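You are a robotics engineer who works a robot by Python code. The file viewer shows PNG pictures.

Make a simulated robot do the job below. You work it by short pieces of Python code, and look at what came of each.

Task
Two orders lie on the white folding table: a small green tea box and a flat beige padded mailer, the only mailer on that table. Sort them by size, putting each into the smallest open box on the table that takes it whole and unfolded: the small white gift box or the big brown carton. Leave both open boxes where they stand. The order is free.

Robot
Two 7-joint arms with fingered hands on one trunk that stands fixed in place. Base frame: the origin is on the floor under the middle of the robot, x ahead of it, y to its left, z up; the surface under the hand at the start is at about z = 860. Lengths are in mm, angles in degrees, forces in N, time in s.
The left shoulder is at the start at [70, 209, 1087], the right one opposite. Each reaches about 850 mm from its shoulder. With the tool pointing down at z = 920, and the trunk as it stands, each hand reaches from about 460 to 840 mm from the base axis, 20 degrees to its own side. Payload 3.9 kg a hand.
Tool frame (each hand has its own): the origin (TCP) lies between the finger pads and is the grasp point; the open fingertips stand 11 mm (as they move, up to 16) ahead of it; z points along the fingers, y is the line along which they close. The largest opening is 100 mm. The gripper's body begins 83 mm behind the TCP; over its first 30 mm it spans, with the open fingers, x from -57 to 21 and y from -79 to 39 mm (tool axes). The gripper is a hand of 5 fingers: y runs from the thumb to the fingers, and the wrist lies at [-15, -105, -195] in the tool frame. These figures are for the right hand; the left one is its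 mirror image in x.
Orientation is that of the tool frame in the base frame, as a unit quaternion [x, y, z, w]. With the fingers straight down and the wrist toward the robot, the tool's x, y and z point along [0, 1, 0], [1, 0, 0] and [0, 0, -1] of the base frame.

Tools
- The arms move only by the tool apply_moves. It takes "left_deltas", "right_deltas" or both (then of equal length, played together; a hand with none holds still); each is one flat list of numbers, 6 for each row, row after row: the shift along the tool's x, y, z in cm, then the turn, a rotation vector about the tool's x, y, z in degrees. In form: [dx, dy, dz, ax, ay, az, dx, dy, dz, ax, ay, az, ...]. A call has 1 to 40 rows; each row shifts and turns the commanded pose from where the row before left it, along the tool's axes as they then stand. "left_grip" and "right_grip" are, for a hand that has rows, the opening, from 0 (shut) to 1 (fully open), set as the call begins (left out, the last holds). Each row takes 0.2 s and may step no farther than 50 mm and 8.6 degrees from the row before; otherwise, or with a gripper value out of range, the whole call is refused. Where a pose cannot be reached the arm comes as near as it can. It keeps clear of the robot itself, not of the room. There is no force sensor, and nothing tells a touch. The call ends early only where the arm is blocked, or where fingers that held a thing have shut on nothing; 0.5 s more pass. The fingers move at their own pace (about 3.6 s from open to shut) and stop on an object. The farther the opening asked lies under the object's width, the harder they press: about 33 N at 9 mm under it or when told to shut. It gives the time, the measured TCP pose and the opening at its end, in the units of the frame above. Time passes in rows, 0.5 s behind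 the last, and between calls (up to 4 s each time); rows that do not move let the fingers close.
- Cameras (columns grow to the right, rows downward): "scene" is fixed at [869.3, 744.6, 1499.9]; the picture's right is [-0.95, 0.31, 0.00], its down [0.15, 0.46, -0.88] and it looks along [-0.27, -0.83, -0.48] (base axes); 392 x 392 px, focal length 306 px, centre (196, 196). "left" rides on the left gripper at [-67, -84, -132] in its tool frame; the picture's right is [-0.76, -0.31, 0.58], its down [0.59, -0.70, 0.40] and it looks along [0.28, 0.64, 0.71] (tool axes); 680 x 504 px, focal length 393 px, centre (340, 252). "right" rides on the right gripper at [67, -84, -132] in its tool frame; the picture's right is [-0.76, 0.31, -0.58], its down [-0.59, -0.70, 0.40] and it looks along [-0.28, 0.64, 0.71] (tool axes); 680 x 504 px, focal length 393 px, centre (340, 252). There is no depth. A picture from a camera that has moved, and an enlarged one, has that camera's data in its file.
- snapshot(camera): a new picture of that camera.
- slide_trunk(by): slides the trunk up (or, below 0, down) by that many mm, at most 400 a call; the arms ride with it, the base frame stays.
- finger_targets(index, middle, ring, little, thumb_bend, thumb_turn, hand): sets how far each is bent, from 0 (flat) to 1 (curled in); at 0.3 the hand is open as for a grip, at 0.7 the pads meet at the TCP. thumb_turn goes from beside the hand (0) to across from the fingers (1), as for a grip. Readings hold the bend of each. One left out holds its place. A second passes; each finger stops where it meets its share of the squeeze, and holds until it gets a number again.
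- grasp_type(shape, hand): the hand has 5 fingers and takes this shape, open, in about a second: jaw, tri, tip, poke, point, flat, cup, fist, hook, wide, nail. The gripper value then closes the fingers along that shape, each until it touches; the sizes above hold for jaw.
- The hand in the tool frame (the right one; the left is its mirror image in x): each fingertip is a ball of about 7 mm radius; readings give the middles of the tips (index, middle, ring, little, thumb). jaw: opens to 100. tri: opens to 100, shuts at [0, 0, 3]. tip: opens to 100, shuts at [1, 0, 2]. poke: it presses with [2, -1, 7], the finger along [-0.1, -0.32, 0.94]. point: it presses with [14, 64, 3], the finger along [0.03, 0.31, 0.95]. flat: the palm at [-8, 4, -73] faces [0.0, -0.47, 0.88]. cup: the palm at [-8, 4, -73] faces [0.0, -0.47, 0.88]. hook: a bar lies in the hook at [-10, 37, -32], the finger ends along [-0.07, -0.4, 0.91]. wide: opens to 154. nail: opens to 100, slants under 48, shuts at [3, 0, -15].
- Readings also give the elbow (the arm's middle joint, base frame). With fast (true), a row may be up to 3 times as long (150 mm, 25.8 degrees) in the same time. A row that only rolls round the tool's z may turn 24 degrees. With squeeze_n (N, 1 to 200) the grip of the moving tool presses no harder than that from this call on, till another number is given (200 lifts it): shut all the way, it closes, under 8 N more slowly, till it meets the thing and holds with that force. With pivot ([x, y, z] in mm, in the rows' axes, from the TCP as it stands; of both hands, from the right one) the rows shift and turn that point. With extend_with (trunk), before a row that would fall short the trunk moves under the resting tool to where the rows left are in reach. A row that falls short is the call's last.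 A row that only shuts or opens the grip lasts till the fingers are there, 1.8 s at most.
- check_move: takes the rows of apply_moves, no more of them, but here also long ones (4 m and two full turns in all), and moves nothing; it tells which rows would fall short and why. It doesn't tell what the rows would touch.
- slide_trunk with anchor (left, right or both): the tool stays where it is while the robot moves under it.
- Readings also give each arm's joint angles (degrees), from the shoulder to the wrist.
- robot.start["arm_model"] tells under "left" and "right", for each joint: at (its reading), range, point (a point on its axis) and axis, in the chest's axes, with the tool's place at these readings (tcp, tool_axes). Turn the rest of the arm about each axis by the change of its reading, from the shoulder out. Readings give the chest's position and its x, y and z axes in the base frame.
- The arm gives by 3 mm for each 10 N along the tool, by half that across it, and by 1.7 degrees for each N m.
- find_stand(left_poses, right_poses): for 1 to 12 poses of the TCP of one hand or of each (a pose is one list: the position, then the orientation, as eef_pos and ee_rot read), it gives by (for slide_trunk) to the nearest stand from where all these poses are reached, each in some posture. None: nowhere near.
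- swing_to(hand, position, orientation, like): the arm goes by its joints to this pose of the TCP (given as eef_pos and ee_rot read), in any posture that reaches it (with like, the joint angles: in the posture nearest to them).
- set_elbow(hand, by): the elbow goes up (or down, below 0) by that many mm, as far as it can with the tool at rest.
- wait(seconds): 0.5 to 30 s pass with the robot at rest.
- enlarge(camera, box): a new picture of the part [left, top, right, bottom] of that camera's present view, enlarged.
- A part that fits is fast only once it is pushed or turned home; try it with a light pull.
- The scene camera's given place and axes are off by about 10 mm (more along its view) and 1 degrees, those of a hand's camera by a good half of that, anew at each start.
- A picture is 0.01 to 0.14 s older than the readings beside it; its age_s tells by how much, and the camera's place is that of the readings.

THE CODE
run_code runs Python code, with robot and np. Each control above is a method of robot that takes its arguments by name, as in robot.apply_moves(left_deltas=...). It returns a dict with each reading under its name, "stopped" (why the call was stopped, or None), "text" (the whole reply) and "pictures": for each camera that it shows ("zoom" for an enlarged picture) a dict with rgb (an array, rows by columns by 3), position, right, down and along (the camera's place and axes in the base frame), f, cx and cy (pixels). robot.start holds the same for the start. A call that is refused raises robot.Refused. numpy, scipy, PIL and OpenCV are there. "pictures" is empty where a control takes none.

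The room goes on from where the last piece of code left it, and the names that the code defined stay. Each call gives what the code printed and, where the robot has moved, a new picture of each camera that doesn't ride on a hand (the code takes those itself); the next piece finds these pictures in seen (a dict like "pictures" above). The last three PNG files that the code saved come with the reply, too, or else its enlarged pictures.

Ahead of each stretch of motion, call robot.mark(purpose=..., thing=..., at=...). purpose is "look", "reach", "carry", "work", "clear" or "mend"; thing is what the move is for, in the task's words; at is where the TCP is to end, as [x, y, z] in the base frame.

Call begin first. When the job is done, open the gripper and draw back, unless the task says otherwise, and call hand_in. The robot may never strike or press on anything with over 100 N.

Request:
begin()

```text
The code runs in /workdir/runs/start0.
time: 0.0
left_eef_pos: [406.3, 149.3, 1367.7]
left_ee_rot: [0.706, 0.708, 0.001, 0.0]
left_width: 100.0
left_shape: jaw
left_bend: [0.3, 0.3, 0.3, 0.3, 0.3, 0.98]
left_fingertips: [[-6.1, 55.3, -0.3], [10.7, 57.7, 4.6], [27.7, 57.8, -0.3], [42.0, 53.3, -21.5], [0.6, -57.6, 2.8]]
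left_joint angles: [169.6, 33.6, 66.2, 75.7, -13.0, -125.3, 81.7]
left_elbow: [129.1, 347.4, 1336.2]
right_eef_pos: [407.5, -145.0, 1339.8]
right_ee_rot: [0.707, 0.707, 0.0, 0.0]
right_width: 99.9
right_shape: jaw
right_bend: [0.3, 0.3, 0.3, 0.3, 0.3, 0.98]
right_fingertips: [[5.8, 55.4, -0.1], [-11.2, 56.8, 3.9], [-28.7, 57.7, -0.8], [-43.2, 53.0, -21.4], [-0.1, -57.4, 2.6]]
right_joint angles: [169.6, 37.1, 65.9, 83.4, -16.4, -120.8, 82.6]
right_elbow: [126.3, -357.0, 1328.5]
trunk travel left (down, up): [-729.0, 111.0]
chest position: [0.4, -0.4, 1088.2]
chest axes: [[1.0, 0.0, 0.0], [0.0, 1.0, 0.0], [0.0, 0.0, 1.0]]
at 0 s; pictures: scene
```

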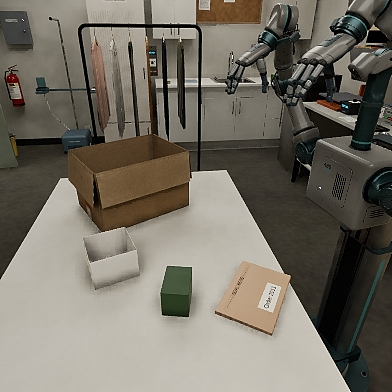

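```python
import numpy as np, json
from PIL import Image
print(robot.start.keys())
print(json.dumps(robot.start['arm_model'],default=lambda o:np.array(o).tolist()))
s=robot.start['pictures']['scene']
print({k:v for k,v in s.items() if k!='rgb'})
L=robot.snapshot(camera='left')['pictures']['left']; R=robot.snapshot(camera='right')['pictures']['right']
Z=robot.enlarge(camera='scene',box=[50,110,310,370])['pictures']['zoom']
for n,p in (('L',L),('R',R),('Z',Z)):
    Image.fromarray(p['rgb']).save(n+'.png'); print({k:v for k,v in p.items() if k!='rgb'},p['rgb'].shape)
```

```text
dict_keys(['stopped', 'text', 'time', 'left_eef_pos', 'left_ee_rot', 'left_width', 'left_shape', 'left_bend', 'left_fingertips', 'left_joint angles', 'left_elbow', 'right_eef_pos', 'right_ee_rot', 'right_width', 'right_shape', 'right_bend', 'right_fingertips', 'right_joint angles', 'right_elbow', 'trunk travel left (down, up)', 'chest position', 'chest axes', 'pictures', 'arm_model'])
{"left": {"at": [169.6, 33.65, 66.17, 75.71, -13.0, -125.31, 81.74], "range": [[-66.0, 170.0], [-23.0, 147.0], [-147.0, 147.0], [2.0, 144.0], [-164.0, 164.0], [-164.0, 164.0], [-172.0, 172.0]], "point": [[70.0, 139.5, 0.0], [70.0, 208.7, 0.0], [83.0, 256.6, 70.8], [127.8, 345.8, 248.6], [183.6, 302.5, 335.2], [300.6, 164.8, 476.0], [333.7, 164.8, 432.1]], "axis": [[0.0, -1.0, 0.0], [-0.9836, 0.0, 0.1805], [-0.1503, -0.5541, -0.8188], [0.8593, 0.3364, -0.3853], [-0.5109, 0.6012, -0.6145], [-0.9854, -0.1244, -0.1164], [-0.6019, 0.0001, 0.7986]], "slides": [false, false, false, false, false, false, false], "tcp": [405.8, 149.8, 281.0], "tool_axes": [[0.0, 1.0, 0.0], [1.0, 0.0, 0.0001], [0.0001, 0.0, -1.0]]}, "right": {"at": [169.6, 37.07, 65.95, 83.41, -16.45, -120.77, 82.65], "range": [[-66.0, 170.0], [-23.0, 147.0], [-147.0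, 147.0], [2.0, 144.0], [-164.0, 164.0], [-164.0, 164.0], [-172.0, 172.0]], "point": [[70.0, -139.5, 0.0], [70.0, -208.7, 0.0], [82.4, -260.8, 67.8], [126.3, -360.8, 240.0], [184.2, -310.5, 321.4], [301.9, -160.5, 448.5], [335.0, -160.5, 404.5]], "axis": [[0.0, -1.0, 0.0], [0.9836, 0.0, -0.1805], [0.1441, -0.6028, 0.7848], [-0.8538, 0.3252, 0.4065], [0.5135, 0.6546, 0.5548], [0.9869, -0.11, 0.1179], [0.6022, 0.0005, -0.7984]], "slides": [false, false, false, false, false, false, false], "tcp": [407.1, -145.5, 253.5], "tool_axes": [[-0.0009, 1.0, 0.0], [1.0, 0.0009, 0.0005], [0.0005, 0.0, -1.0]]}}
{'position': array([ 869.3,  744.6, 1499.9]), 'right': array([-0.9502,  0.3116,  0.    ]), 'down': array([ 0.1498,  0.4568, -0.8769]), 'along': array([-0.2733, -0.8332, -0.4807]), 'f': 305.6, 'cx': 196.0, 'cy': 196.0, 'age_s': 0.101}
{'position': array([ 320.4,   83.8, 1498.3]), 'right': array([-0.3066, -0.7577, -0.5762]), 'down': array([-0.7028,  0.5884, -0.3999]), 'along': array([ 0.6421,  0.2822, -0.7128]), 'f': 392.8, 'cx': 340.0, 'cy': 252.0, 'age_s': 0.104} (504, 680, 3)
{'position': array([ 322.9,  -79.2, 1471.7]), 'right': array([ 0.3048, -0.7574,  0.5775]), 'down': array([-0.7028, -0.588 , -0.4002]), 'along': array([ 0.6427, -0.2839, -0.7115]), 'f': 392.8, 'cx': 340.0, 'cy': 252.0, 'age_s': 0.098} (504, 680, 3)
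{'position': array([ 869.3,  744.6, 1499.9]), 'right': array([-0.9502,  0.3116,  0.    ]), 'down': array([ 0.1498,  0.4568, -0.8769]), 'along': array([-0.2733, -0.8332, -0.4807]), 'f': 460.7, 'cx': 220.1, 'cy': 129.7, 'age_s': 0.101} (392, 392, 3)
at 0 s; pictures: L.png, R.png, Z.png
```

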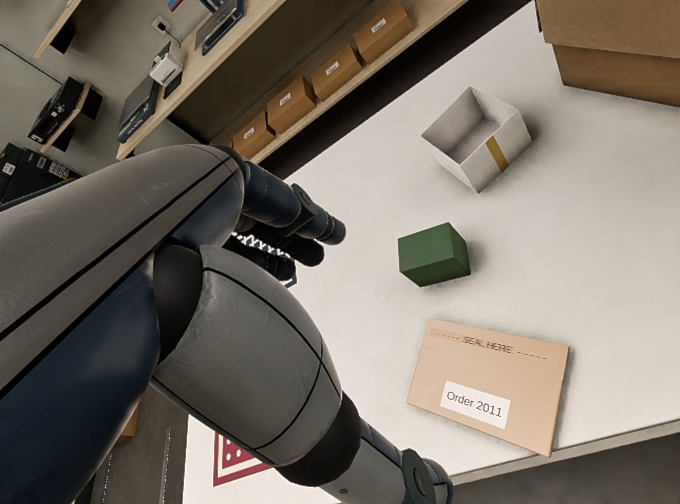

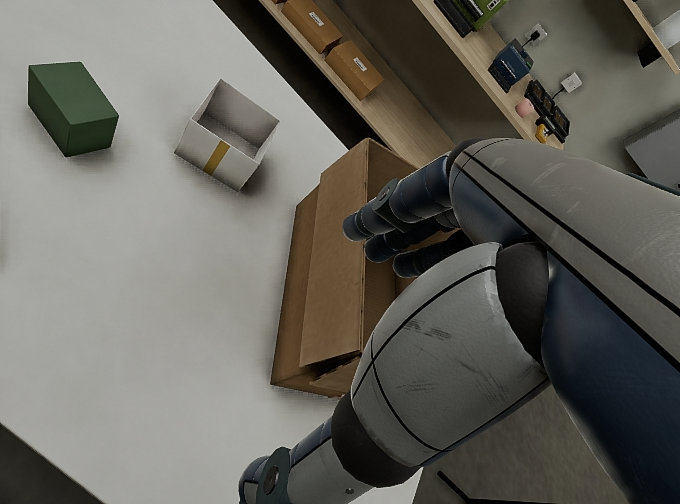

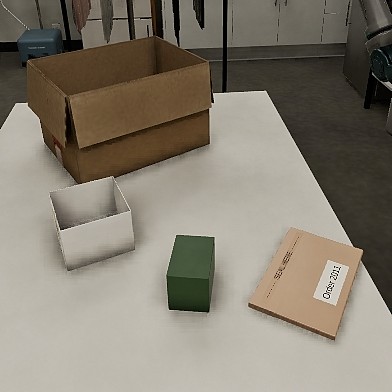

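```python
def zoom(cam,box,name=None):
    p=robot.enlarge(camera=cam,box=box)['pictures']['zoom']
    if name: Image.fromarray(p['rgb']).save(name+'.png')
    return p
ZL1=zoom('left',[380,295,600,475],'ZL1')
ZS1=zoom('scene',[205,250,300,345])
Image.fromarray(ZS1['rgb']).resize((784,784),Image.LANCZOS).save('ZS1.png')
ZL2=zoom('left',[370,205,500,302],'ZL2')
for p in (ZL1,ZS1,ZL2): print(p['rgb'].shape,p['f'],p['cx'],p['cy'])
```

```text
(504, 680, 3) 1099.7 -80.0 -120.4
(392, 392, 3) 1260.9 -37.1 -222.8
(504, 680, 3) 2040.7 -153.6 244.2
at 0 s; pictures: ZL1.png, ZS1.png, ZL2.png
```

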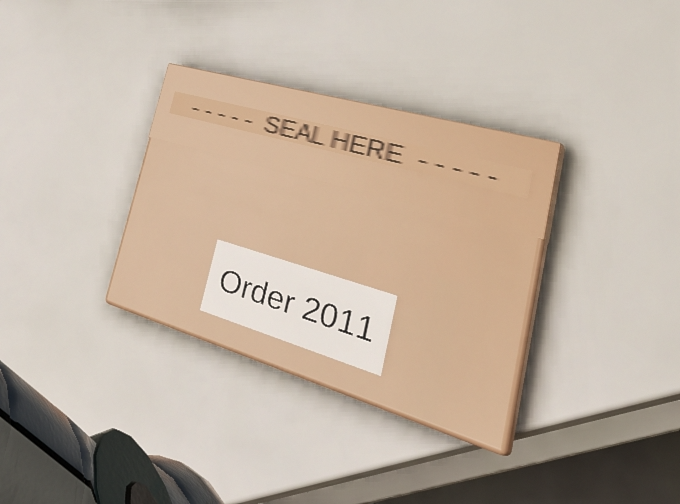

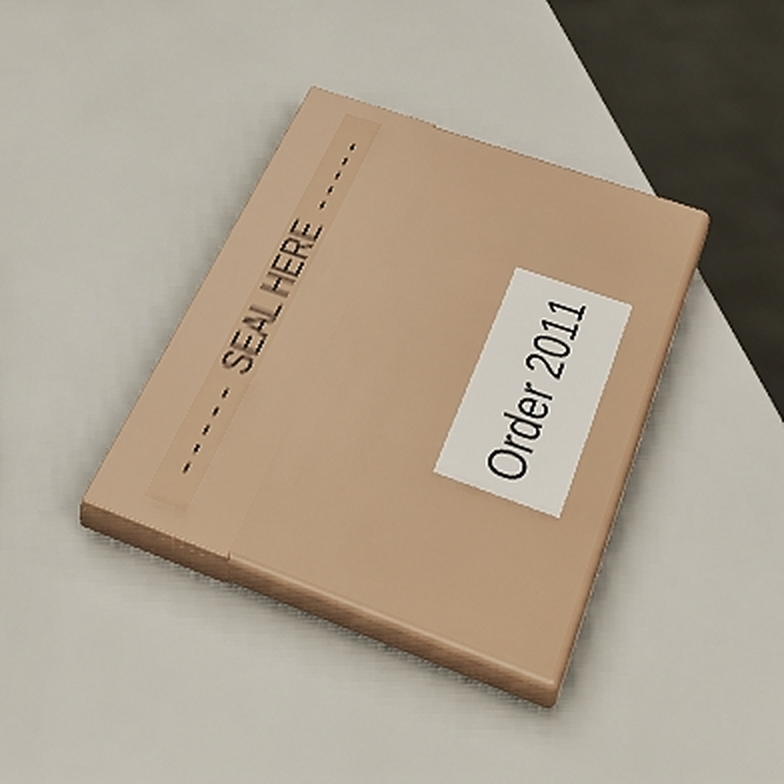

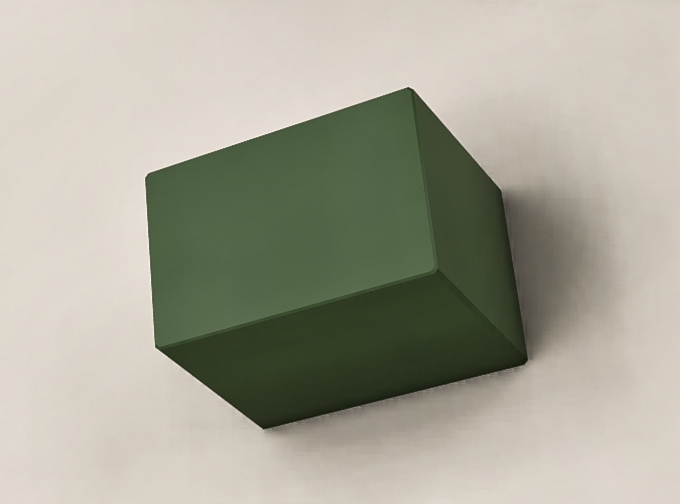

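```python
ZR2=zoom('right',[5,55,145,160],'ZR2')
ZS2=zoom('scene',[144,258,210,324])
Image.fromarray(ZS2['rgb']).resize((784,784),Image.LANCZOS).save('ZS2.png')
ZL3=zoom('left',[395,80,557,200],'ZL3')
```

```text
at 0 s; pictures: ZR2.png, ZS2.png, ZL3.png
```

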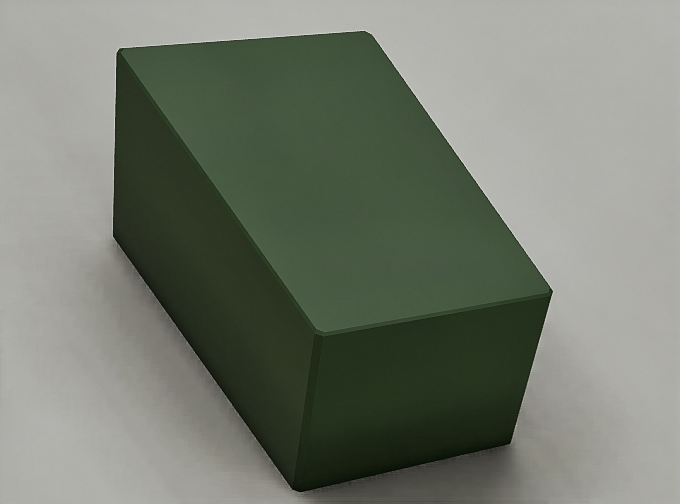

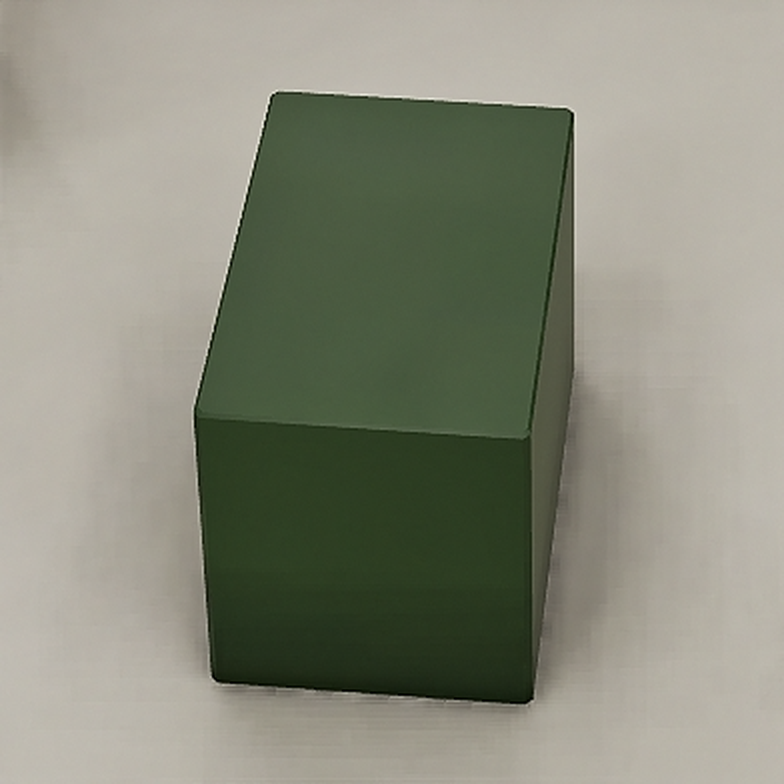

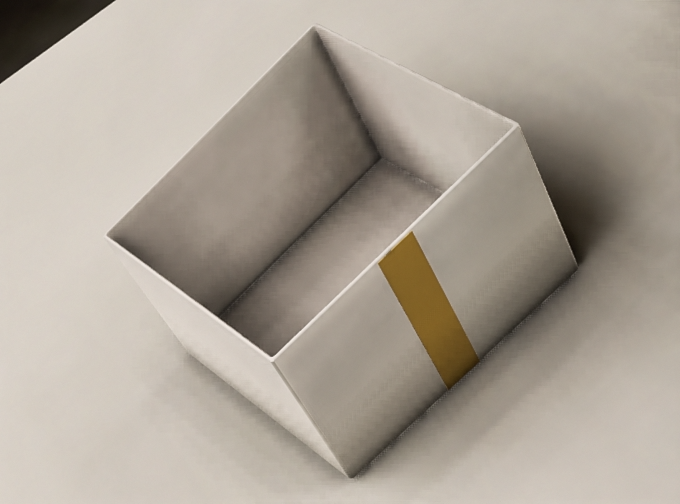

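```python
ZR3=zoom('right',[145,75,307,195],'ZR3')
ZS3=zoom('scene',[76,222,146,292])
Image.fromarray(ZS3['rgb']).resize((784,784),Image.LANCZOS).save('ZS3.png')
ZS4=zoom('scene',[60,115,200,255])
Image.fromarray(ZS4['rgb']).resize((784,784),Image.LANCZOS).save('ZS4.png')
```

```text
at 0 s; pictures: ZR3.png, ZS3.png, ZS4.png
```

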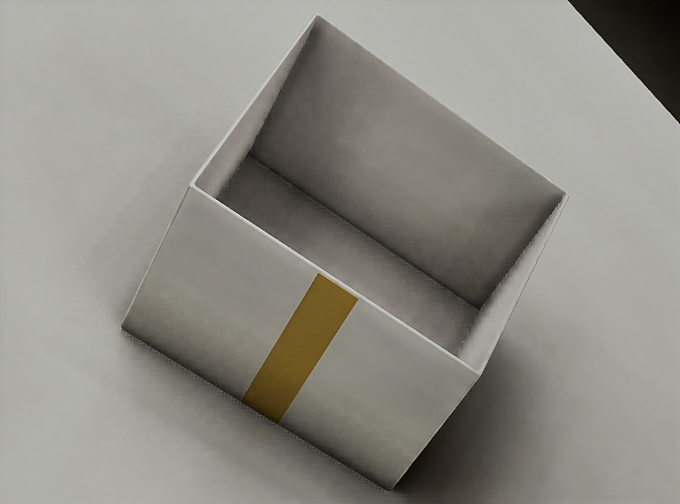

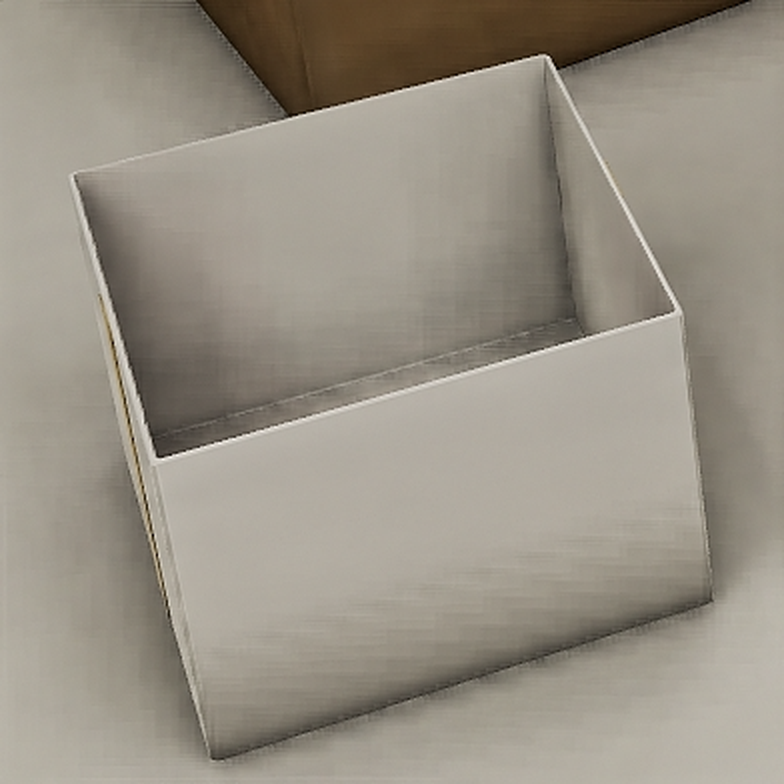

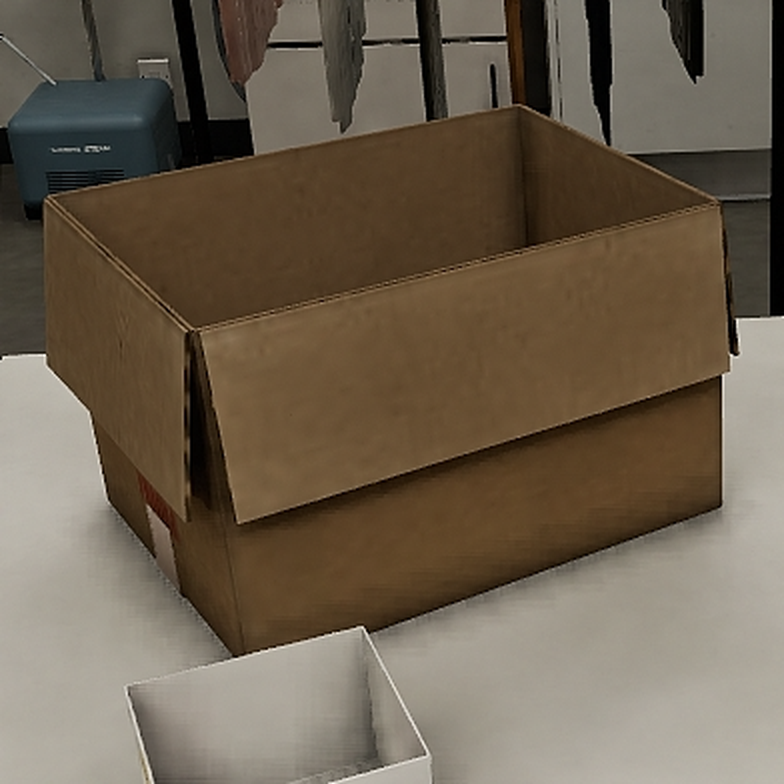

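```python
from scipy.spatial.transform import Rotation as Rot
from scipy.optimize import least_squares
np.set_printoptions(precision=1,suppress=True,linewidth=150)
def ray(p,u,v):
    d=np.array(p['right'])*(u-p['cx'])/p['f']+np.array(p['down'])*(v-p['cy'])/p['f']+np.array(p['along'])
    return np.array(p['position'],float),d/np.linalg.norm(d)
def tri(rs):
    A=np.zeros((3,3));b=np.zeros(3)
    for o,d in rs:
        M=np.eye(3)-np.outer(d,d);A+=M;b+=M@o
    return np.linalg.solve(A,b)
obs=[]
def add(cam,p,sc,**k):
    for n,(u,v) in k.items(): obs.append((n,cam,p,u/sc,v/sc))
add('s',ZS2,2,tA=(272,91),tB=(575,110),tC=(530,437),tD=(195,413),tDb=(213,683),tCb=(533,704),tBb=(574,372))
add('l',ZL2,1,tD=(146,175),tA=(411,86),tB=(438,271),tC=(156,348),tAb=(502,190),tBb=(528,362),tCb=(264,429))
add('r',ZR2,1,tC=(118,48),tD=(370,30),tA=(553,292),tB=(319,335),tCb=(113,237),tBb=(297,492),tAb=(511,443))
add('s',ZS3,2,gA=(72,175),gB=(548,54),gC=(682,313),gD=(155,462),gCb=(713,600),gDb=(213,761))
add('l',ZL3,1,gD=(106,237),gA=(316,24),gB=(519,124),gC=(274,361),gBb=(578,264),gCb=(351,478),gDb=(189,353))
add('r',ZR3,1,gC=(190,184),gD=(318,14),gA=(569,195),gB=(479,375),gCb=(121,327),gBb=(391,490))
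add('l',ZL1,1,mD=(168,63),mA=(562,143),mB=(507,452),mC=(106,300),l1=(217,240),l2=(397,296),l3=(381,376),l4=(201,310))
add('s',ZS1,2,mA=(312,86),mB=(710,210),mC=(556,685),mD=(81,503),l1=(434,472),l2=(517,267),l3=(632,305),l4=(559,518))
names=sorted({o[0] for o in obs})
P0={n:tri([ray(p,u,v) for m,c,p,u,v in obs if m==n]) for n in names}
def camR(p): return np.array([p['right'],p['down'],p['along']],float).T
def corr(p,c):
    Rm=camR(p); q=dict(p); R2=Rm@Rot.from_rotvec(np.radians(c[3:])).as_matrix()
    q['position']=np.array(p['position'])+Rm@c[:3]; q['right'],q['down'],q['along']=R2.T
    return q
def proj(p,X):
    d=(np.array(X)-p['position'])@camR(p)
    return np.stack([p['cx']+p['f']*d[...,0]/d[...,2],p['cy']+p['f']*d[...,1]/d[...,2]],-1)
def res(x):
    C=dict(s=x[0:6],l=x[6:12],r=x[12:18]);P=dict(zip(names,x[18:].reshape(-1,3)));r=[]
    for n,c,p,u,v in obs:
        r+=list((proj(corr(p,C[c]),P[n])-[u,v])/p['f']*1200)
    r+=list(C['s']/[7,7,12,.7,.7,.7])+list(C['l']/[4,4,6,.4,.4,.4])+list(C['r']/[4,4,6,.4,.4,.4])
    for grp in ([n for n in names if n.endswith('b')],['tA','tB','tC','tD'],['gA','gB','gC','gD'],['l1','l2','l3','l4']):
        z=np.array([P[n][2] for n in grp]); r+=list((z-z.mean())/.7)
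    for n in names:
        if n.endswith('b'): r+=list((P[n][:2]-P[n[:-1]][:2])/.7)
    return np.array(r)
sol=least_squares(res,np.r_[np.zeros(18),np.concatenate([P0[n] for n in names])])
C=dict(s=sol.x[0:6],l=sol.x[6:12],r=sol.x[12:18]);P=dict(zip(names,sol.x[18:].reshape(-1,3)))
print(C,sol.cost)
for n in names: print(n,P0[n],P[n])
for k in 'tgm':
    for a,b in ('AB','BC','CD','DA'):
        d=P[k+b]-P[k+a]; print(k,a,b,round(np.linalg.norm(d),1),round(np.degrees(np.arctan2(d[1],d[0])),1))
```

```text
{'s': array([ 1.7, -3.9,  2.8,  0.4,  0.4, -0.4]), 'l': array([-4.3,  2.1,  4. ,  0.4, -0.9,  0.3]), 'r': array([ 2.5,  3.2,  4.7, -0.3, -0. , -0.3])} 18.360460150700536
gA [958.5 -69.1 951.2] [949.8 -65.9 960.5]
gB [830.5 -87.5 951.3] [823.7 -84.2 960.7]
gBb [757.1 -76.4 945.5] [824.1 -84.6 866.3]
gC [811.4  41.4 952.1] [805.1  42.8 961. ]
gCb [811.6  41.2 855.2] [805.1  42.9 866.1]
gD [939.1  59.2 951.9] [931.5  60.5 960.6]
gDb [943.7  45.5 837.2] [931.5  61.  865.4]
l1 [535.1 257.  852.1] [536.5 265.2 879.5]
l2 [463.5 184.6 851.4] [466.8 195.1 879.6]
l3 [434.5 213.2 851.5] [438.9 222.7 879.6]
l4 [506.1 285.  851.6] [508.5 292.3 879.3]
mA [489.2  71.7 848.6] [491.3  86.5 877.9]
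mB [381.6 179.5 849.9] [388.1 190.1 879. ]
mC [538.2 337.1 851. ] [540.  343.  878.2]
mD [647.1 231.8 850.3] [645.  240.9 877.6]
tA [741.6 113.5 935.2] [736.  113.9 944.9]
tAb [679.9  97.3 943.9] [735.6 113.7 865.6]
tB [677.4 140.4 935. ] [673.1 140.4 944.8]
tBb [678.1 140.4 853.8] [673.5 140.5 865.5]
tC [716.1 231.5 935.9] [711.4 230.2 945.1]
tCb [715.4 230.7 855.3] [710.9 229.9 865.8]
tD [779.5 204.4 935.9] [774.2 203.5 944.9]
tDb [ 961.9 1331.2 2200.8] [774.1 203.5 865.8]
t A B 68.2 157.1
t B C 97.6 66.9
t C D 68.2 -23.0
t D A 97.4 -113.0
g A B 127.5 -171.8
g B C 128.3 98.3
g C D 127.6 8.0
g D A 127.7 -81.7
m A B 146.3 134.9
m B C 215.5 45.2
m C D 146.4 -44.2
m D A 217.9 -134.9
at 0 s; pictures: none, as the robot has not moved
```

```python
def res2(x):
    P=dict(zip(names,x[18:].reshape(-1,3)))
    return np.r_[res(x),(P['tCb'][2]-860)/3]
sol=least_squares(res2,sol.x)
C=dict(s=sol.x[0:6],l=sol.x[6:12],r=sol.x[12:18]);P=dict(zip(names,sol.x[18:].reshape(-1,3)))
print(C,sol.cost)
for n in names: print(n,P[n],end='; ')
print()
def onz(p,c,u,v,z):
    o,d=ray(corr(p,C[c]),u,v); return o+d*(z-o[2])/d[2]
zt=P['tCb'][2]
print('edge L',onz(ZL1,'l',224,502,zt),onz(ZL1,'l',679,394,zt))
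print('edge S',onz(ZS1,'s',547/2,0,zt),onz(ZS1,'s',392,421/2,zt),onz(Z,'s',266,91,zt),onz(s,'s',349,391,zt))
print('edge R',onz(R,'r',0,423,zt),onz(R,'r',104,503,zt))
cb=[onz(ZS4,'s',u/2,v/2,zt) for u,v in ((722,506),(243,668),(108,500))]
print('carton bottom',cb)
print('R',onz(R,'r',271,384,zt),'L',onz(L,'l',563,85,zt))
for z in (1050,1060,1070,1080):
    print(z,[onz(ZS4,'s',u/2,v/2,z) for u,v in ((718,203),(193,331),(48,197),(520,104))])
ZS5=zoom('scene',[215,0,392,177])
Image.fromarray(ZS5['rgb']).resize((784,784),Image.LANCZOS).save('ZS5.png')
ZS6=zoom('scene',[270,35,350,115])
Image.fromarray(ZS6['rgb']).resize((784,784),Image.LANCZOS).save('ZS6.png')
ZS7=zoom('scene',[230,120,392,282])
Image.fromarray(ZS7['rgb']).resize((784,784),Image.LANCZOS).save('ZS7.png')
```

```text
{'s': array([ 0.5, -1.7, -1.2,  0.3,  0.3, -0.4]), 'l': array([-3.9,  2.6,  4.3,  0.4, -0.9,  0.3]), 'r': array([ 2.6,  3.9,  5.3, -0.3, -0. , -0.4])} 18.594556344265573
gA [953.7 -66.9 956. ]; gB [826.7 -85.2 956.3]; gBb [827.2 -85.7 861.2]; gC [808.   42.6 956.6]; gCb [808.   42.7 861. ]; gD [935.2  60.4 956.2]; gDb [935.2  60.9 860.3]; l1 [537.5 266.4 874.6]; l2 [467.4 195.8 874.7]; l3 [439.2 223.6 874.7]; l4 [509.2 293.7 874.4]; mA [492.1  86.5 872.8]; mB [388.1 190.8 874. ]; mC [540.9 344.7 873.4]; mD [646.7 242.  872.7]; tA [738.3 114.1 940.4]; tAb [738.  114.  860.5]; tB [675.1 140.8 940.3]; tBb [675.4 140.9 860.5]; tC [713.5 231.2 940.7]; tCb [713.  230.9 860.7]; tD [776.7 204.3 940.4]; tDb [776.6 204.3 860.7]; 
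edge L [424.3 333.6 860.7] [381.  114.1 860.7]
edge S [370.9  54.8 860.7] [410.6 272.  860.7] [ 251.  -601.1  860.7] [456.4 504.2 860.7]
edge R [352.2 -37.7 860.7] [ 325.3 -183.   860.7]
carton bottom [array([ 545.8, -311. ,  860.7]), array([ 897.3, -206.1,  860.7]), array([ 980. , -456.8,  860.7])]
R [ 546.8 -311.3  860.7] L [ 895.  -196.   860.7]
1050 [array([ 509. , -439.3, 1050. ]), array([ 897., -312., 1050.]), array([ 992.9, -600.7, 1050. ]), array([ 603.2, -733.8, 1050. ])]
1060 [array([ 517. , -413.1, 1060. ]), array([ 896.4, -288.6, 1060. ]), array([ 990.1, -570.9, 1060. ]), array([ 609.1, -701. , 1060. ])]
1070 [array([ 524.9, -386.9, 1070. ]), array([ 895.8, -265.3, 1070. ]), array([ 987.4, -541.2, 1070. ]), array([ 615. , -668.3, 1070. ])]
1080 [array([ 532.9, -360.7, 1080. ]), array([ 895.2, -241.9, 1080. ]), array([ 984.7, -511.4, 1080. ]), array([ 620.9, -635.6, 1080. ])]
at 0 s; pictures: ZS5.png, ZS6.png, ZS7.png
```

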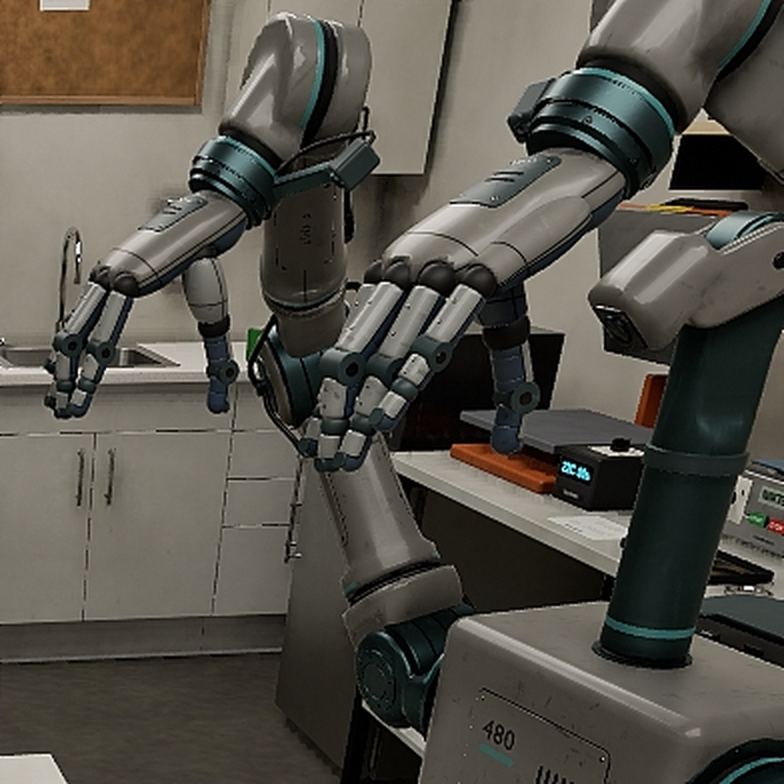

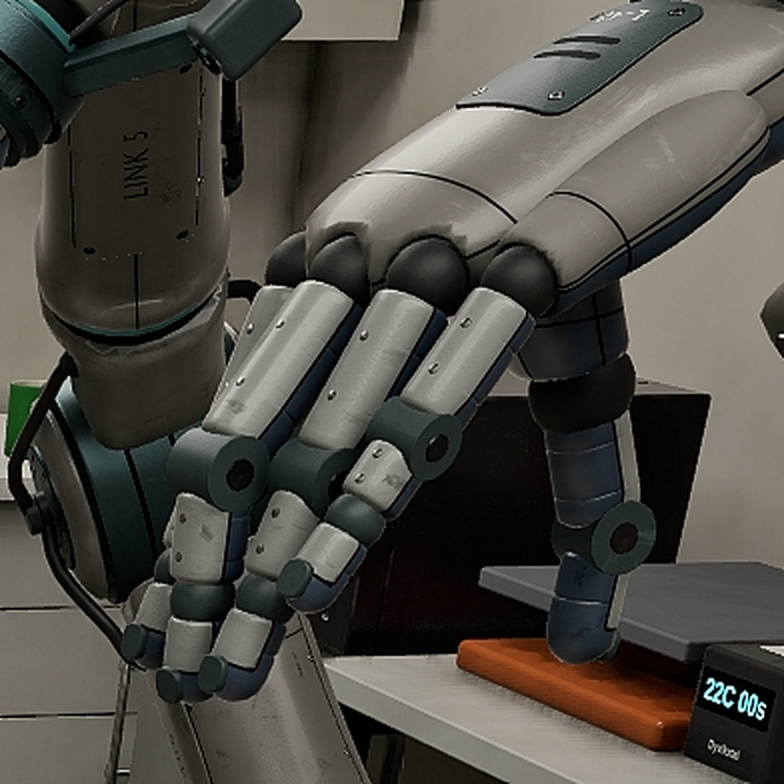

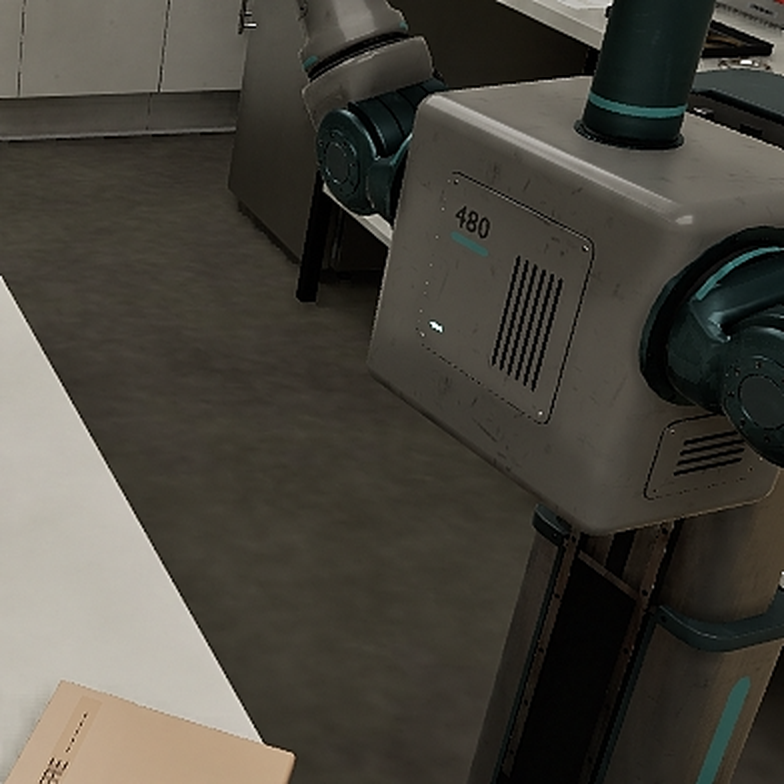

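```python
from scipy.spatial.transform import Slerp, RotationSpline
from scipy.interpolate import CubicSpline, PchipInterpolator
ST=dict(robot.start)
def pose(h,r=None):
    r=r or ST
    return np.array(r[h+'_eef_pos'],float),Rot.from_quat(r[h+'_ee_rot'])
def frame(y,z):
    y=np.array(y,float);z=np.array(z,float);z/=np.linalg.norm(z);y-=z*(y@z);y/=np.linalg.norm(y)
    return Rot.from_matrix(np.array([np.cross(y,z),y,z]).T)
def hv(a): a=np.radians(a); return np.array([np.cos(a),np.sin(a),0.])
UP=np.array([0,0,1.])
def Rside(a,ph): return frame(hv(a-90),hv(a)*np.cos(np.radians(ph))-UP*np.sin(np.radians(ph)))
def Rtop(a,th): return frame(-UP,hv(a)*np.cos(np.radians(th))-UP*np.sin(np.radians(th)))
def rows(p0,ps):
    out=[];p,Rr=p0
    for q,Q in ps:
        out+=list(Rr.inv().apply(q-p)/10)+list((Rr.inv()*Q).as_rotvec(degrees=True));p,Rr=q,Q
    return [float(x) for x in out]
def pl(p): return [float(x) for x in np.r_[p[0],p[1].as_quat()]]
G=np.mean([P['g'+k] for k in 'ABCD'],0);T=np.mean([P['t'+k] for k in 'ABCD'],0);M=np.mean([P['m'+k] for k in 'ABCD'],0)
print(G,T,M)
for ph in (15,18,21,24,27):
    pk=(T-7*hv(67)-13*UP,Rside(67,ph)); pc=(G-15*hv(8.2)+4*hv(98.2)+3*UP,Rside(8.2,ph))
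    w=pc[0]+pc[1].apply([15,-105,-195])
    r=robot.check_move(left_deltas=rows(pose('left'),[(pk[0]+100*UP,pk[1]),pk,(pk[0]+110*UP,pk[1]),(pc[0]+80*UP,pc[1]),pc]))
    print(ph,np.linalg.norm(w-[70,208.7,1087]).round(1),r['text']); print('   ',robot.find_stand(left_poses=[pl(pc)])['text'])
print(r.keys())
# chest corners
for u,v in ((425,100),(685,218),(372,372),(600,535)):
    o,d=ray(corr(ZS7,C['s']),u/2,v/2)
    print([ (o+d*(y-o[1])/d[1]) for y in ((-135,) if u<500 else (135,))])
```

```text
[880.9 -12.3 956.3] [725.9 172.6 940.5] [517.  216.  873.2]
15 617.6 every row is in reach
left fingertips at the last pose, as now bent (base frame): [[870.0, -67.0, 954.0], [879.0, -67.0, 969.0], [879.0, -68.0, 986.0], [862.0, -66.0, 1006.0], [859.0, 46.0, 958.0]]
    by: None
18 620.1 every row is in reach
left fingertips at the last pose, as now bent (base frame): [[870.0, -67.0, 954.0], [879.0, -67.0, 969.0], [881.0, -68.0, 986.0], [865.0, -65.0, 1007.0], [859.0, 46.0, 958.0]]
    by: None
21 623.2 every row is in reach
left fingertips at the last pose, as now bent (base frame): [[870.0, -67.0, 954.0], [880.0, -67.0, 968.0], [882.0, -68.0, 986.0], [867.0, -65.0, 1007.0], [859.0, 46.0, 958.0]]
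    by: None
24 627.0 every row is in reach
left fingertips at the last pose, as now bent (base frame): [[869.0, -67.0, 954.0], [880.0, -67.0, 968.0], [883.0, -68.0, 985.0], [870.0, -64.0, 1007.0], [859.0, 46.0, 958.0]]
    by: None
27 631.3 left hand would fall short: row 4, 5 (row 4: the arm is stretched; short by 6.0 mm and 1.0 degrees; no clear posture reaches the last pose from here; with extend_with the robot looks for a place from which the rows are in reach)
left fingertips at the last pose, as now bent (base frame): [[869.0, -67.0, 954.0], [880.0, -67.0, 967.0], [885.0, -67.0, 984.0], [872.0, -64.0, 1007.0], [859.0, 46.0, 958.0]]
    by: None
dict_keys(['stopped', 'text', 'left hand would fall short', 'left fingertips at the last pose, as now bent (base frame)', 'pictures'])
[array([ 108.5, -135. , 1154.2])]
[array([ 137.5,  135. , 1169.5])]
[array([ 105.8, -135. ,  920.9])]
[array([127.7, 135. , 941.3])]
at 0 s; pictures: scene
```

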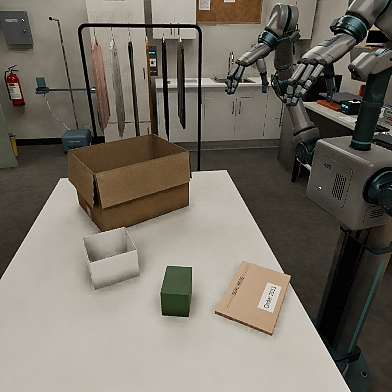

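```python
AM=robot.start['arm_model']
def fk(h,q,cz=1087.):
    m=AM[h];Rr=np.eye(3);t=np.zeros(3);pts=[]
    for i in range(7):
        a=np.array(m['axis'][i]);a=a/np.linalg.norm(a);p=np.array(m['point'][i])
        pts.append(Rr@p+t+[0,0,cz])
        Ri=Rot.from_rotvec(a*np.radians(q[i]-m['at'][i])).as_matrix()
        t=Rr@(p-Ri@p)+t;Rr=Rr@Ri
    return Rr@np.array(m['tcp'])+t+[0,0,cz],Rot.from_matrix(Rr@np.array(m['tool_axes']).T),pts
def swiv(h,pts):
    S,E,W=pts[1],pts[3],pts[5];n=(W-S)/np.linalg.norm(W-S);u=UP-n*n[2];u/=np.linalg.norm(u);o=np.cross(u,n)*(1 if h=='left' else -1)
    return np.degrees(np.arctan2((E-S)@o,(E-S)@u))
def ik(h,ps,q0,sw=None,cz=1087.):
    lo,hi=np.array(AM[h]['range']).T
    def f(q):
        p,Rr,pts=fk(h,q,cz);r=list(p-ps[0])+list((Rr.inv()*ps[1]).as_rotvec(degrees=True)*3)
        r+=list((q-q0)*0.003)
        if sw is not None: r.append((swiv(h,pts)-sw)*.3)
        return r
    s_=least_squares(f,np.clip(q0,lo+.01,hi-.01),bounds=(lo,hi),max_nfev=60);return s_.x,np.linalg.norm(s_.fun[:6]),fk(h,s_.x,cz)[2]
rng=np.random.default_rng(0)
def allik(h,ps,sw,cz):
    lo,hi=np.array(AM[h]['range']).T;out=[]
    for i in range(10):
        q,e,pts=ik(h,ps,np.r_[[80,40,60,70],rng.uniform(lo[4:],hi[4:])],sw,cz)
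        if e<1 and abs(swiv(h,pts)-sw)<3 and not any(np.abs(q-o[0]).max()<8 for o in out): out.append((q,pts[3],pts[5]))
    return out
keys={'press':(np.array([432,199,868.]),Rtop(30,20)),'out':(np.array([365,190,868.]),Rtop(30,20)),'carton':(np.array([730,-365,980.]),Rtop(10,38))}
for k,ps in keys.items():
    for sw in (45,90,135):
        for o in allik('right',ps,sw,1190.): print(k,sw,o[0].round(0),o[1].round(0),o[2].round(0))
print(swiv('right',fk('right',np.array(AM['right']['at']))[2]))
```

```text
press 45 [ 111.  -17.   51.  101. -107.  -52.  -57.] [ 327. -102. 1270.] [ 297.  138. 1034.]
press 45 [111. -17.  51. 101.  46.  52.  95.] [ 327. -102. 1270.] [ 297.  138. 1033.]
press 90 [  78.    1.   73.  101. -115.  -83.  -71.] [ 351. -183. 1124.] [ 297.  138. 1034.]
press 90 [ 78.   1.  73. 101.  17.  83.  61.] [ 351. -183. 1124.] [ 297.  138. 1033.]
press 135 [  42.    3.  100.  101. -133. -103.  -92.] [ 267. -194.  978.] [ 297.  138. 1034.]
press 135 [ 42.   3. 100. 101. -17. 103.  24.] [ 266. -194.  978.] [ 297.  138. 1033.]
out 45 [114. -21.  54. 111.  40.  59. 105.] [ 315.  -84. 1282.] [ 230.  129. 1033.]
out 45 [ 114.  -21.   54.  111. -108.  -59.  -43.] [ 315.  -84. 1282.] [ 230.  129. 1034.]
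out 90 [ 79.  -2.  70. 111.  11.  91.  68.] [ 350. -173. 1126.] [ 230.  129. 1033.]
out 90 [  79.   -2.   70.  111. -115.  -91.  -58.] [ 350. -173. 1126.] [ 230.  129. 1034.]
out 135 [  41.    4.   93.  111. -132. -111.  -80.] [ 259. -202.  971.] [ 230.  129. 1034.]
out 135 [ 41.   5.  93. 111. -24. 111.  28.] [ 260. -202.  971.] [ 230.  129. 1033.]
carton 45 [112.  33.  36.  50. 116.  68. -28.] [ 311. -353. 1261.] [ 640. -366. 1183.]
carton 45 [ 112.   33.   36.   50.  -26.  -69. -171.] [ 311. -353. 1261.] [ 640. -366. 1183.]
carton 90 [  89.   43.   90.   50.  -64.  -89. -156.] [ 302. -382. 1187.] [ 640. -366. 1183.]
carton 90 [ 89.  43.  90.  50.  64.  89. -28.] [ 302. -382. 1187.] [ 640. -366. 1183.]
carton 135 [ 66.  33. 145.  50.  14. 110. -44.] [ 309. -352. 1112.] [ 640. -366. 1183.]
carton 135 [  66.   33.  145.   50.  -95. -110. -152.] [ 309. -352. 1112.] [ 640. -366. 1183.]
60.50841120632438
at 0 s; pictures: none, as the robot has not moved
```

```python
CMD={h:pose(h) for h in ('left','right')}
def path(ws,vmax=40.,wmax=7.,n=None,ramp=.3):
    d=np.array([max(np.linalg.norm(b[0]-a[0])/vmax,np.degrees((a[1].inv()*b[1]).magnitude())/wmax,1e-3) for a,b in zip(ws,ws[1:])])
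    t=np.r_[0,np.cumsum(d)]
    fp=PchipInterpolator(t,np.array([w[0] for w in ws]))
    RR=Rot.concatenate([w[1] for w in ws]);fr=Slerp(t,RR)
    tt=np.linspace(0,t[-1],600);pp=fp(tt);rr=fr(tt)
    dd=np.maximum(np.linalg.norm(np.diff(pp,axis=0),axis=1)/vmax,np.degrees((rr[:-1].inv()*rr[1:]).magnitude())/wmax)+1e-9
    ss=np.r_[0,np.cumsum(dd)]
    if n is None: n=int(np.ceil(ss[-1]+min(3,max(1,ss[-1]*.6))))
    ra=min(.5,max(1e-3,min(3.,n-ss[-1])/n))
    u=(np.arange(n*20)+.5)/(n*20);v=np.minimum(1,np.minimum(u,1-u)/ra);c=np.cumsum(v)[19::20];c/=c[-1]
    ti=np.clip(np.interp(c*ss[-1],ss,tt),0,t[-1])
    return [(fp(x),fr(x)) for x in ti]
def upd(r):
    ST.update({k:v for k,v in r.items() if k not in('pictures',)});return r
def show(h):
    p,Rr=pose(h)
    print(h,'t',ST['time'],'stopped',ST['stopped'],'pos',p,'err',p-CMD[h][0],'roterr',(Rr*CMD[h][1].inv()).as_rotvec(degrees=True).round(2).tolist(),'w',ST[h+'_width'])
    print('  q',ST[h+'_joint angles'],'elbow',ST[h+'_elbow'],'chest',ST['chest position']);print('  bend',ST[h+'_bend'],'tips',ST[h+'_fingertips'])
def go(left=None,right=None,**k):
    a={}
    for h,ps in (('left',left),('right',right)):
        if ps is not None: a[h+'_deltas']=rows(CMD[h],ps)
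    r=upd(robot.apply_moves(**a,**k))
    for h,ps in (('left',left),('right',right)):
        if ps is not None: CMD[h]=ps[-1];show(h)
    if r['stopped']: print(r['text'])
    return r
def snap(c,name=None):
    p=robot.snapshot(camera=c)['pictures'][c]
    if name: Image.fromarray(p['rgb']).save(name+'.png')
    return p
PH=22
Rp=Rside(67,PH);pk=T-7*hv(67)-14*UP
pre=pk-45*hv(67)+65*UP
ps=path([CMD['left'],(pre,Rp)])
print(len(ps),robot.check_move(left_deltas=rows(CMD['left'],ps))['text'])
robot.mark(purpose='reach',thing='green tea box',at=pk.tolist())
r=go(left=ps)
L1=snap('left','L1')
```

```text
16 every row is in reach
left fingertips at the last pose, as now bent (base frame): [[754.0, 100.0, 986.0], [760.0, 109.0, 1000.0], [762.0, 111.0, 1017.0], [752.0, 100.0, 1039.0], [652.0, 149.0, 990.0]]
left t 3.6 stopped None pos [704.4 122.4 990.9] err [-1.2 -2.3 -0.6] roterr [-0.39, 0.14, 0.02] w 100.0
  q [112.7, 14.5, 58.3, 82.2, -109.9, -94.4, 60.2] elbow [338.8, 258.1, 1183.7] chest [0.5, -0.9, 1088.6]
  bend [0.3, 0.3, 0.3, 0.3, 0.3, 0.98] tips [[-6.1, 55.3, -0.3], [10.7, 57.7, 4.6], [27.7, 57.8, -0.3], [43.2, 53.8, -21.0], [0.6, -57.6, 2.8]]
at 4 s; pictures: scene, L1.png
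```

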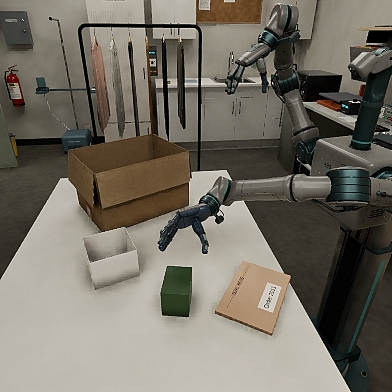

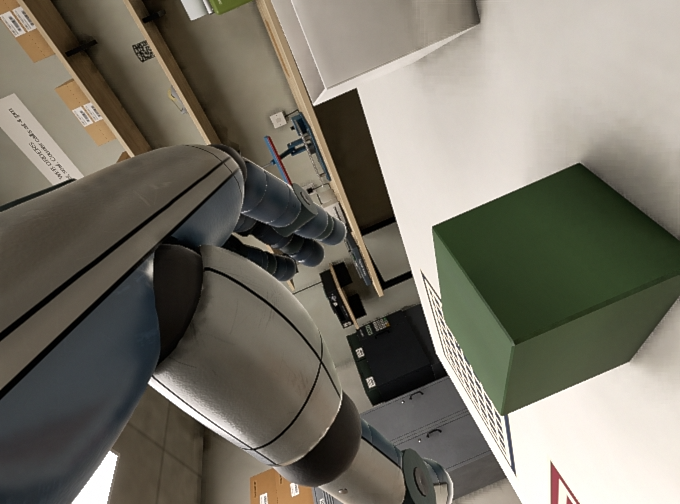

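```python
print(L1['position'], pose('left')[0]+pose('left')[1].apply([-67,-84,-132]))
for n in ('tA','tB','tC','tD','tAb','tCb','gC','gD','gCb'): print(n,proj(corr(L1,C['l']),P[n]))
Z1a=zoom('left',[310,150,680,424],'Z1a')
Z1b=zoom('left',[290,0,500,155],'Z1b')
Z1s=zoom('scene',[150,185,230,265])
Image.fromarray(Z1s['rgb']).resize((784,784),Image.LANCZOS).save('Z1s.png')
p,Rr=pose('left');tips1=p+Rr.apply(ST['left_fingertips']);print(tips1,proj(corr(Z1s,C['s']),tips1)*2,proj(corr(L1,C['l']),tips1))
print(robot.snapshot(camera='scene')['text'])
```

```text
[567.1  21.2 978.4] [569.5  19.3 979.2]
tA [427.1 228.6]
tB [510.  350.3]
tC [497.7 421.8]
tD [440.8 322. ]
tAb [579.4 162.6]
tCb [629.8 365.2]
gC [321.4  88.4]
gD [310.4 103.6]
gCb [477.6  20.5]
[[ 754.3   98.4  985.4]
 [ 760.8  107.5  999.1]
 [ 761.6  109.3 1016.6]
 [ 752.8   98.7 1038.9]
 [ 652.5  147.5  990.4]] [[ 91.3 638.4]
 [ 72.2 623. ]
 [ 67.  574.4]
 [ 87.3 477.1]
 [503.2 661.1]] [[325.2 226.6]
 [306.2 247.3]
 [277.1 262.6]
 [227.8 270.8]
 [411.5 469.7]]
taken
at 4 s; pictures: Z1a.png, Z1b.png, Z1s.png
```

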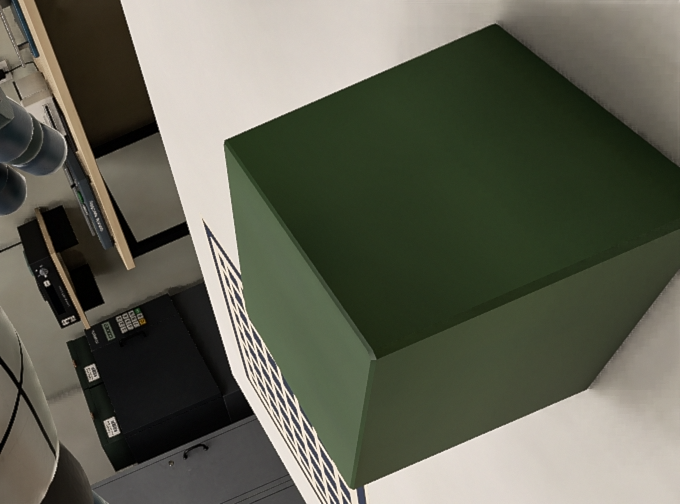

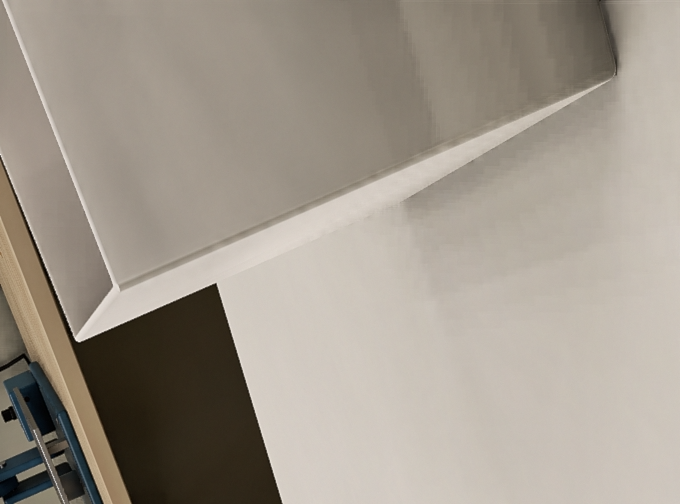

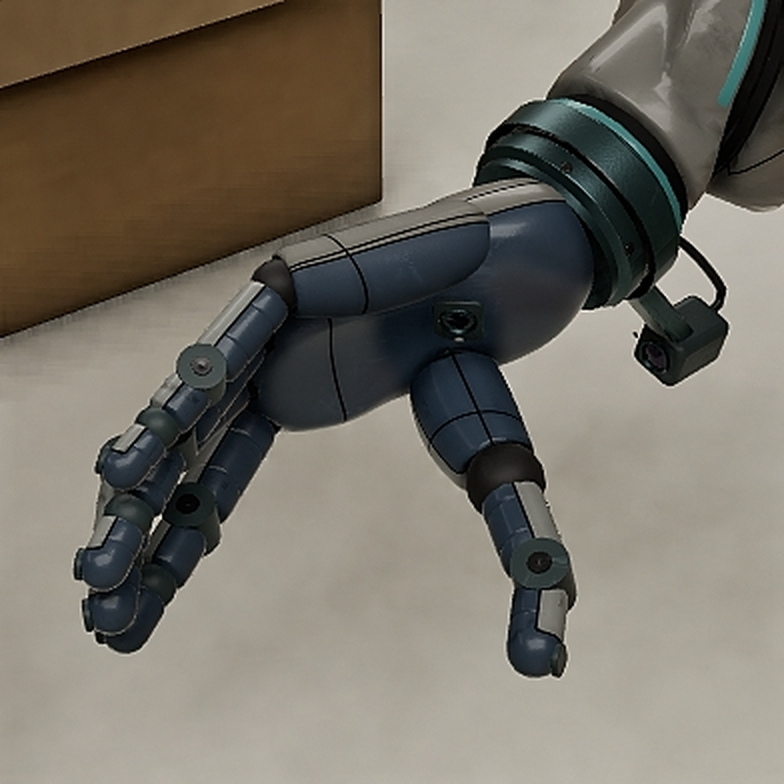

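```python
add('l1',Z1a,1,tA=(224,141),tB=(374,360),tC=(354,490),tD=(245,306),tAb=(497,22),tCb=(590,389))
add('l1',Z1b,1,gC=(119,290),gD=(78,342),gCb=(616,76),gDb=(403,202))
Rc_l=pose('left',robot.start)[1].inv().as_matrix()@camR(L)
Rc_r=pose('right',robot.start)[1].inv().as_matrix()@camR(R)
def toolfromcam(p,h):
    Rr=Rot.from_matrix(camR(p)@(Rc_l if h=='left' else Rc_r).T)
    return p['position']-Rr.apply([-67 if h=='left' else 67,-84,-132]),Rr
p1,R1=toolfromcam(L1,'left');print(p1,CMD['left'][0],(R1*CMD['left'][1].inv()).as_rotvec(degrees=True))
tips1=(p1+CMD['left'][0])/2+CMD['left'][1].apply(ST['left_fingertips'])
known=[('s',Z1s,X,u/2,v/2,1.5) for X,(u,v) in zip(tips1,((124,628),(112,610),(105,565),(126,468),(534,650)))]
p0,R0=pose('left',robot.start);t0=p0+R0.apply(robot.start['left_fingertips'])
known+=[('s',ZS6,t0[i],u/2,v/2,1.5) for i,(u,v) in ((4,(582,630)),(3,(312,584)),(2,(236,672)))]
p0,R0=pose('right',robot.start);t0=p0+R0.apply(robot.start['right_fingertips'])
known+=[('s',ZS5,t0[4],219/2,403/2,1.5)]
known+=[('l1',Z1a,p1+R1.apply(ST['left_fingertips'][0]),44,152,1.0)]
def BA():
    global C,P,G,T,M,names
    names=sorted({o[0] for o in obs})
    views=sorted({o[1] for o in obs}|{k[0] for k in known})
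    nv=len(views)
    def un(x):
        B=dict(s=x[0:6],l=x[6:12],r=x[12:18]);D=dict(zip(views,x[18:18+6*nv].reshape(-1,6)))
        return B,D,{v:B[v[0]]+D[v] for v in views},dict(zip(names,x[18+6*nv:].reshape(-1,3)))
    def f(x):
        B,D,Cc,Pp=un(x);r=[];cache={}
        def cc(p,c):
            if id(p) not in cache: cache[id(p)]=corr(p,Cc[c])
            return cache[id(p)]
        for n,c,p,u,v in obs: r+=list((proj(cc(p,c),Pp[n])-[u,v])/p['f']*np.linalg.norm(Pp[n]-p['position'])/.6)
        for c,p,X,u,v,sg in known: r+=list((proj(cc(p,c),X)-[u,v])/p['f']*np.linalg.norm(X-p['position'])/sg)
        r+=list(B['s']/[7,7,12,.7,.7,.7])+list(B['l']/[4,4,6,.4,.4,.4])+list(B['r']/[4,4,6,.4,.4,.4])
        for v in views: r+=list(D[v]/[.8,.8,.8,.12,.12,.12])
        for grp in ([n for n in names if n.endswith('b')],['tA','tB','tC','tD'],['gA','gB','gC','gD'],['l1','l2','l3','l4']):
            z=np.array([Pp[n][2] for n in grp]); r+=list((z-z.mean())/.5)
        for n in names:
            if n.endswith('b'): r+=list((Pp[n][:2]-Pp[n[:-1]][:2])/.5)
        r.append((Pp['tCb'][2]-860)/4)
        return np.array(r)
    so=least_squares(f,np.r_[np.zeros(18+6*nv),np.concatenate([P[n] for n in names])],max_nfev=15)
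    B,D,C,P=un(so.x);C['L']=B['l'];C['R']=B['r'];print(so.cost,B,D)
    G,T,M=[np.mean([P[o+k] for k in 'ABCD'],0) for o in 'gtm'];print(G,T,M,P['tCb'],P['l2'],P['mB'])
BA()
```

```text
[702.  124.2 990.9] [705.6 124.7 991.5] [-0.1 -0.  -0. ]
36.73187753907461 {'s': array([ -6.7,   0.6, -10.7,   0.3,   0.3,  -0.3]), 'l': array([-6.5,  1.7,  7.1,  0.6, -1. ,  0.3]), 'r': array([ 3.6,  0.6,  7.1, -0.2,  0.1, -0.2])} {'l': array([-0.1, -0.2, -0.2,  0.1, -0. , -0. ]), 'l1': array([-0.1,  0.3,  0.3, -0. , -0. ,  0. ]), 'r': array([ 0.1,  0. ,  0.1, -0. ,  0. , -0. ]), 's': array([-0.1,  0. , -0. ,  0. ,  0. , -0. ])}
[890.7 -11.3 955.3] [734.9 175.  938.9] [524.6 219.  871.1] [721.9 233.9 858.8] [474.7 198.7 872.5] [394.8 193.9 871.9]
at 4 s; pictures: none, as the robot has not moved
```

```python
pk=T-16*hv(67)-13*UP
ps=path([CMD['left'],(pk-10*hv(67)+30*UP,Rp),(pk,Rp)],vmax=25)
robot.mark(purpose='reach',thing='green tea box',at=pk.tolist())
r=go(left=ps)
L2=snap('left','L2');print(toolfromcam(L2,'left')[0],pk)
Z2s=zoom('scene',[130,225,230,325])
Image.fromarray(Z2s['rgb']).resize((784,784),Image.LANCZOS).save('Z2s.png')
```

```text
left t 5.1 stopped None pos [727.5 159.5 925.8] err [-1.1 -0.8 -0.1] roterr [-0.35, 0.08, 0.07] w 100.2
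  q [106.4, 15.3, 53.4, 77.3, -118.5, -86.2, 61.6] elbow [346.1, 260.1, 1150.6] chest [0.4, -0.7, 1086.2]
  bend [0.3, 0.3, 0.3, 0.3, 0.3, 0.98] tips [[-6.1, 55.3, -0.3], [10.7, 57.7, 4.6], [27.7, 57.8, -0.3], [43.2, 53.8, -21.0], [0.6, -57.6, 2.8]]
[726.2 159.1 924.5] [728.6 160.3 925.9]
at 5 s; pictures: scene, L2.png, Z2s.png
```

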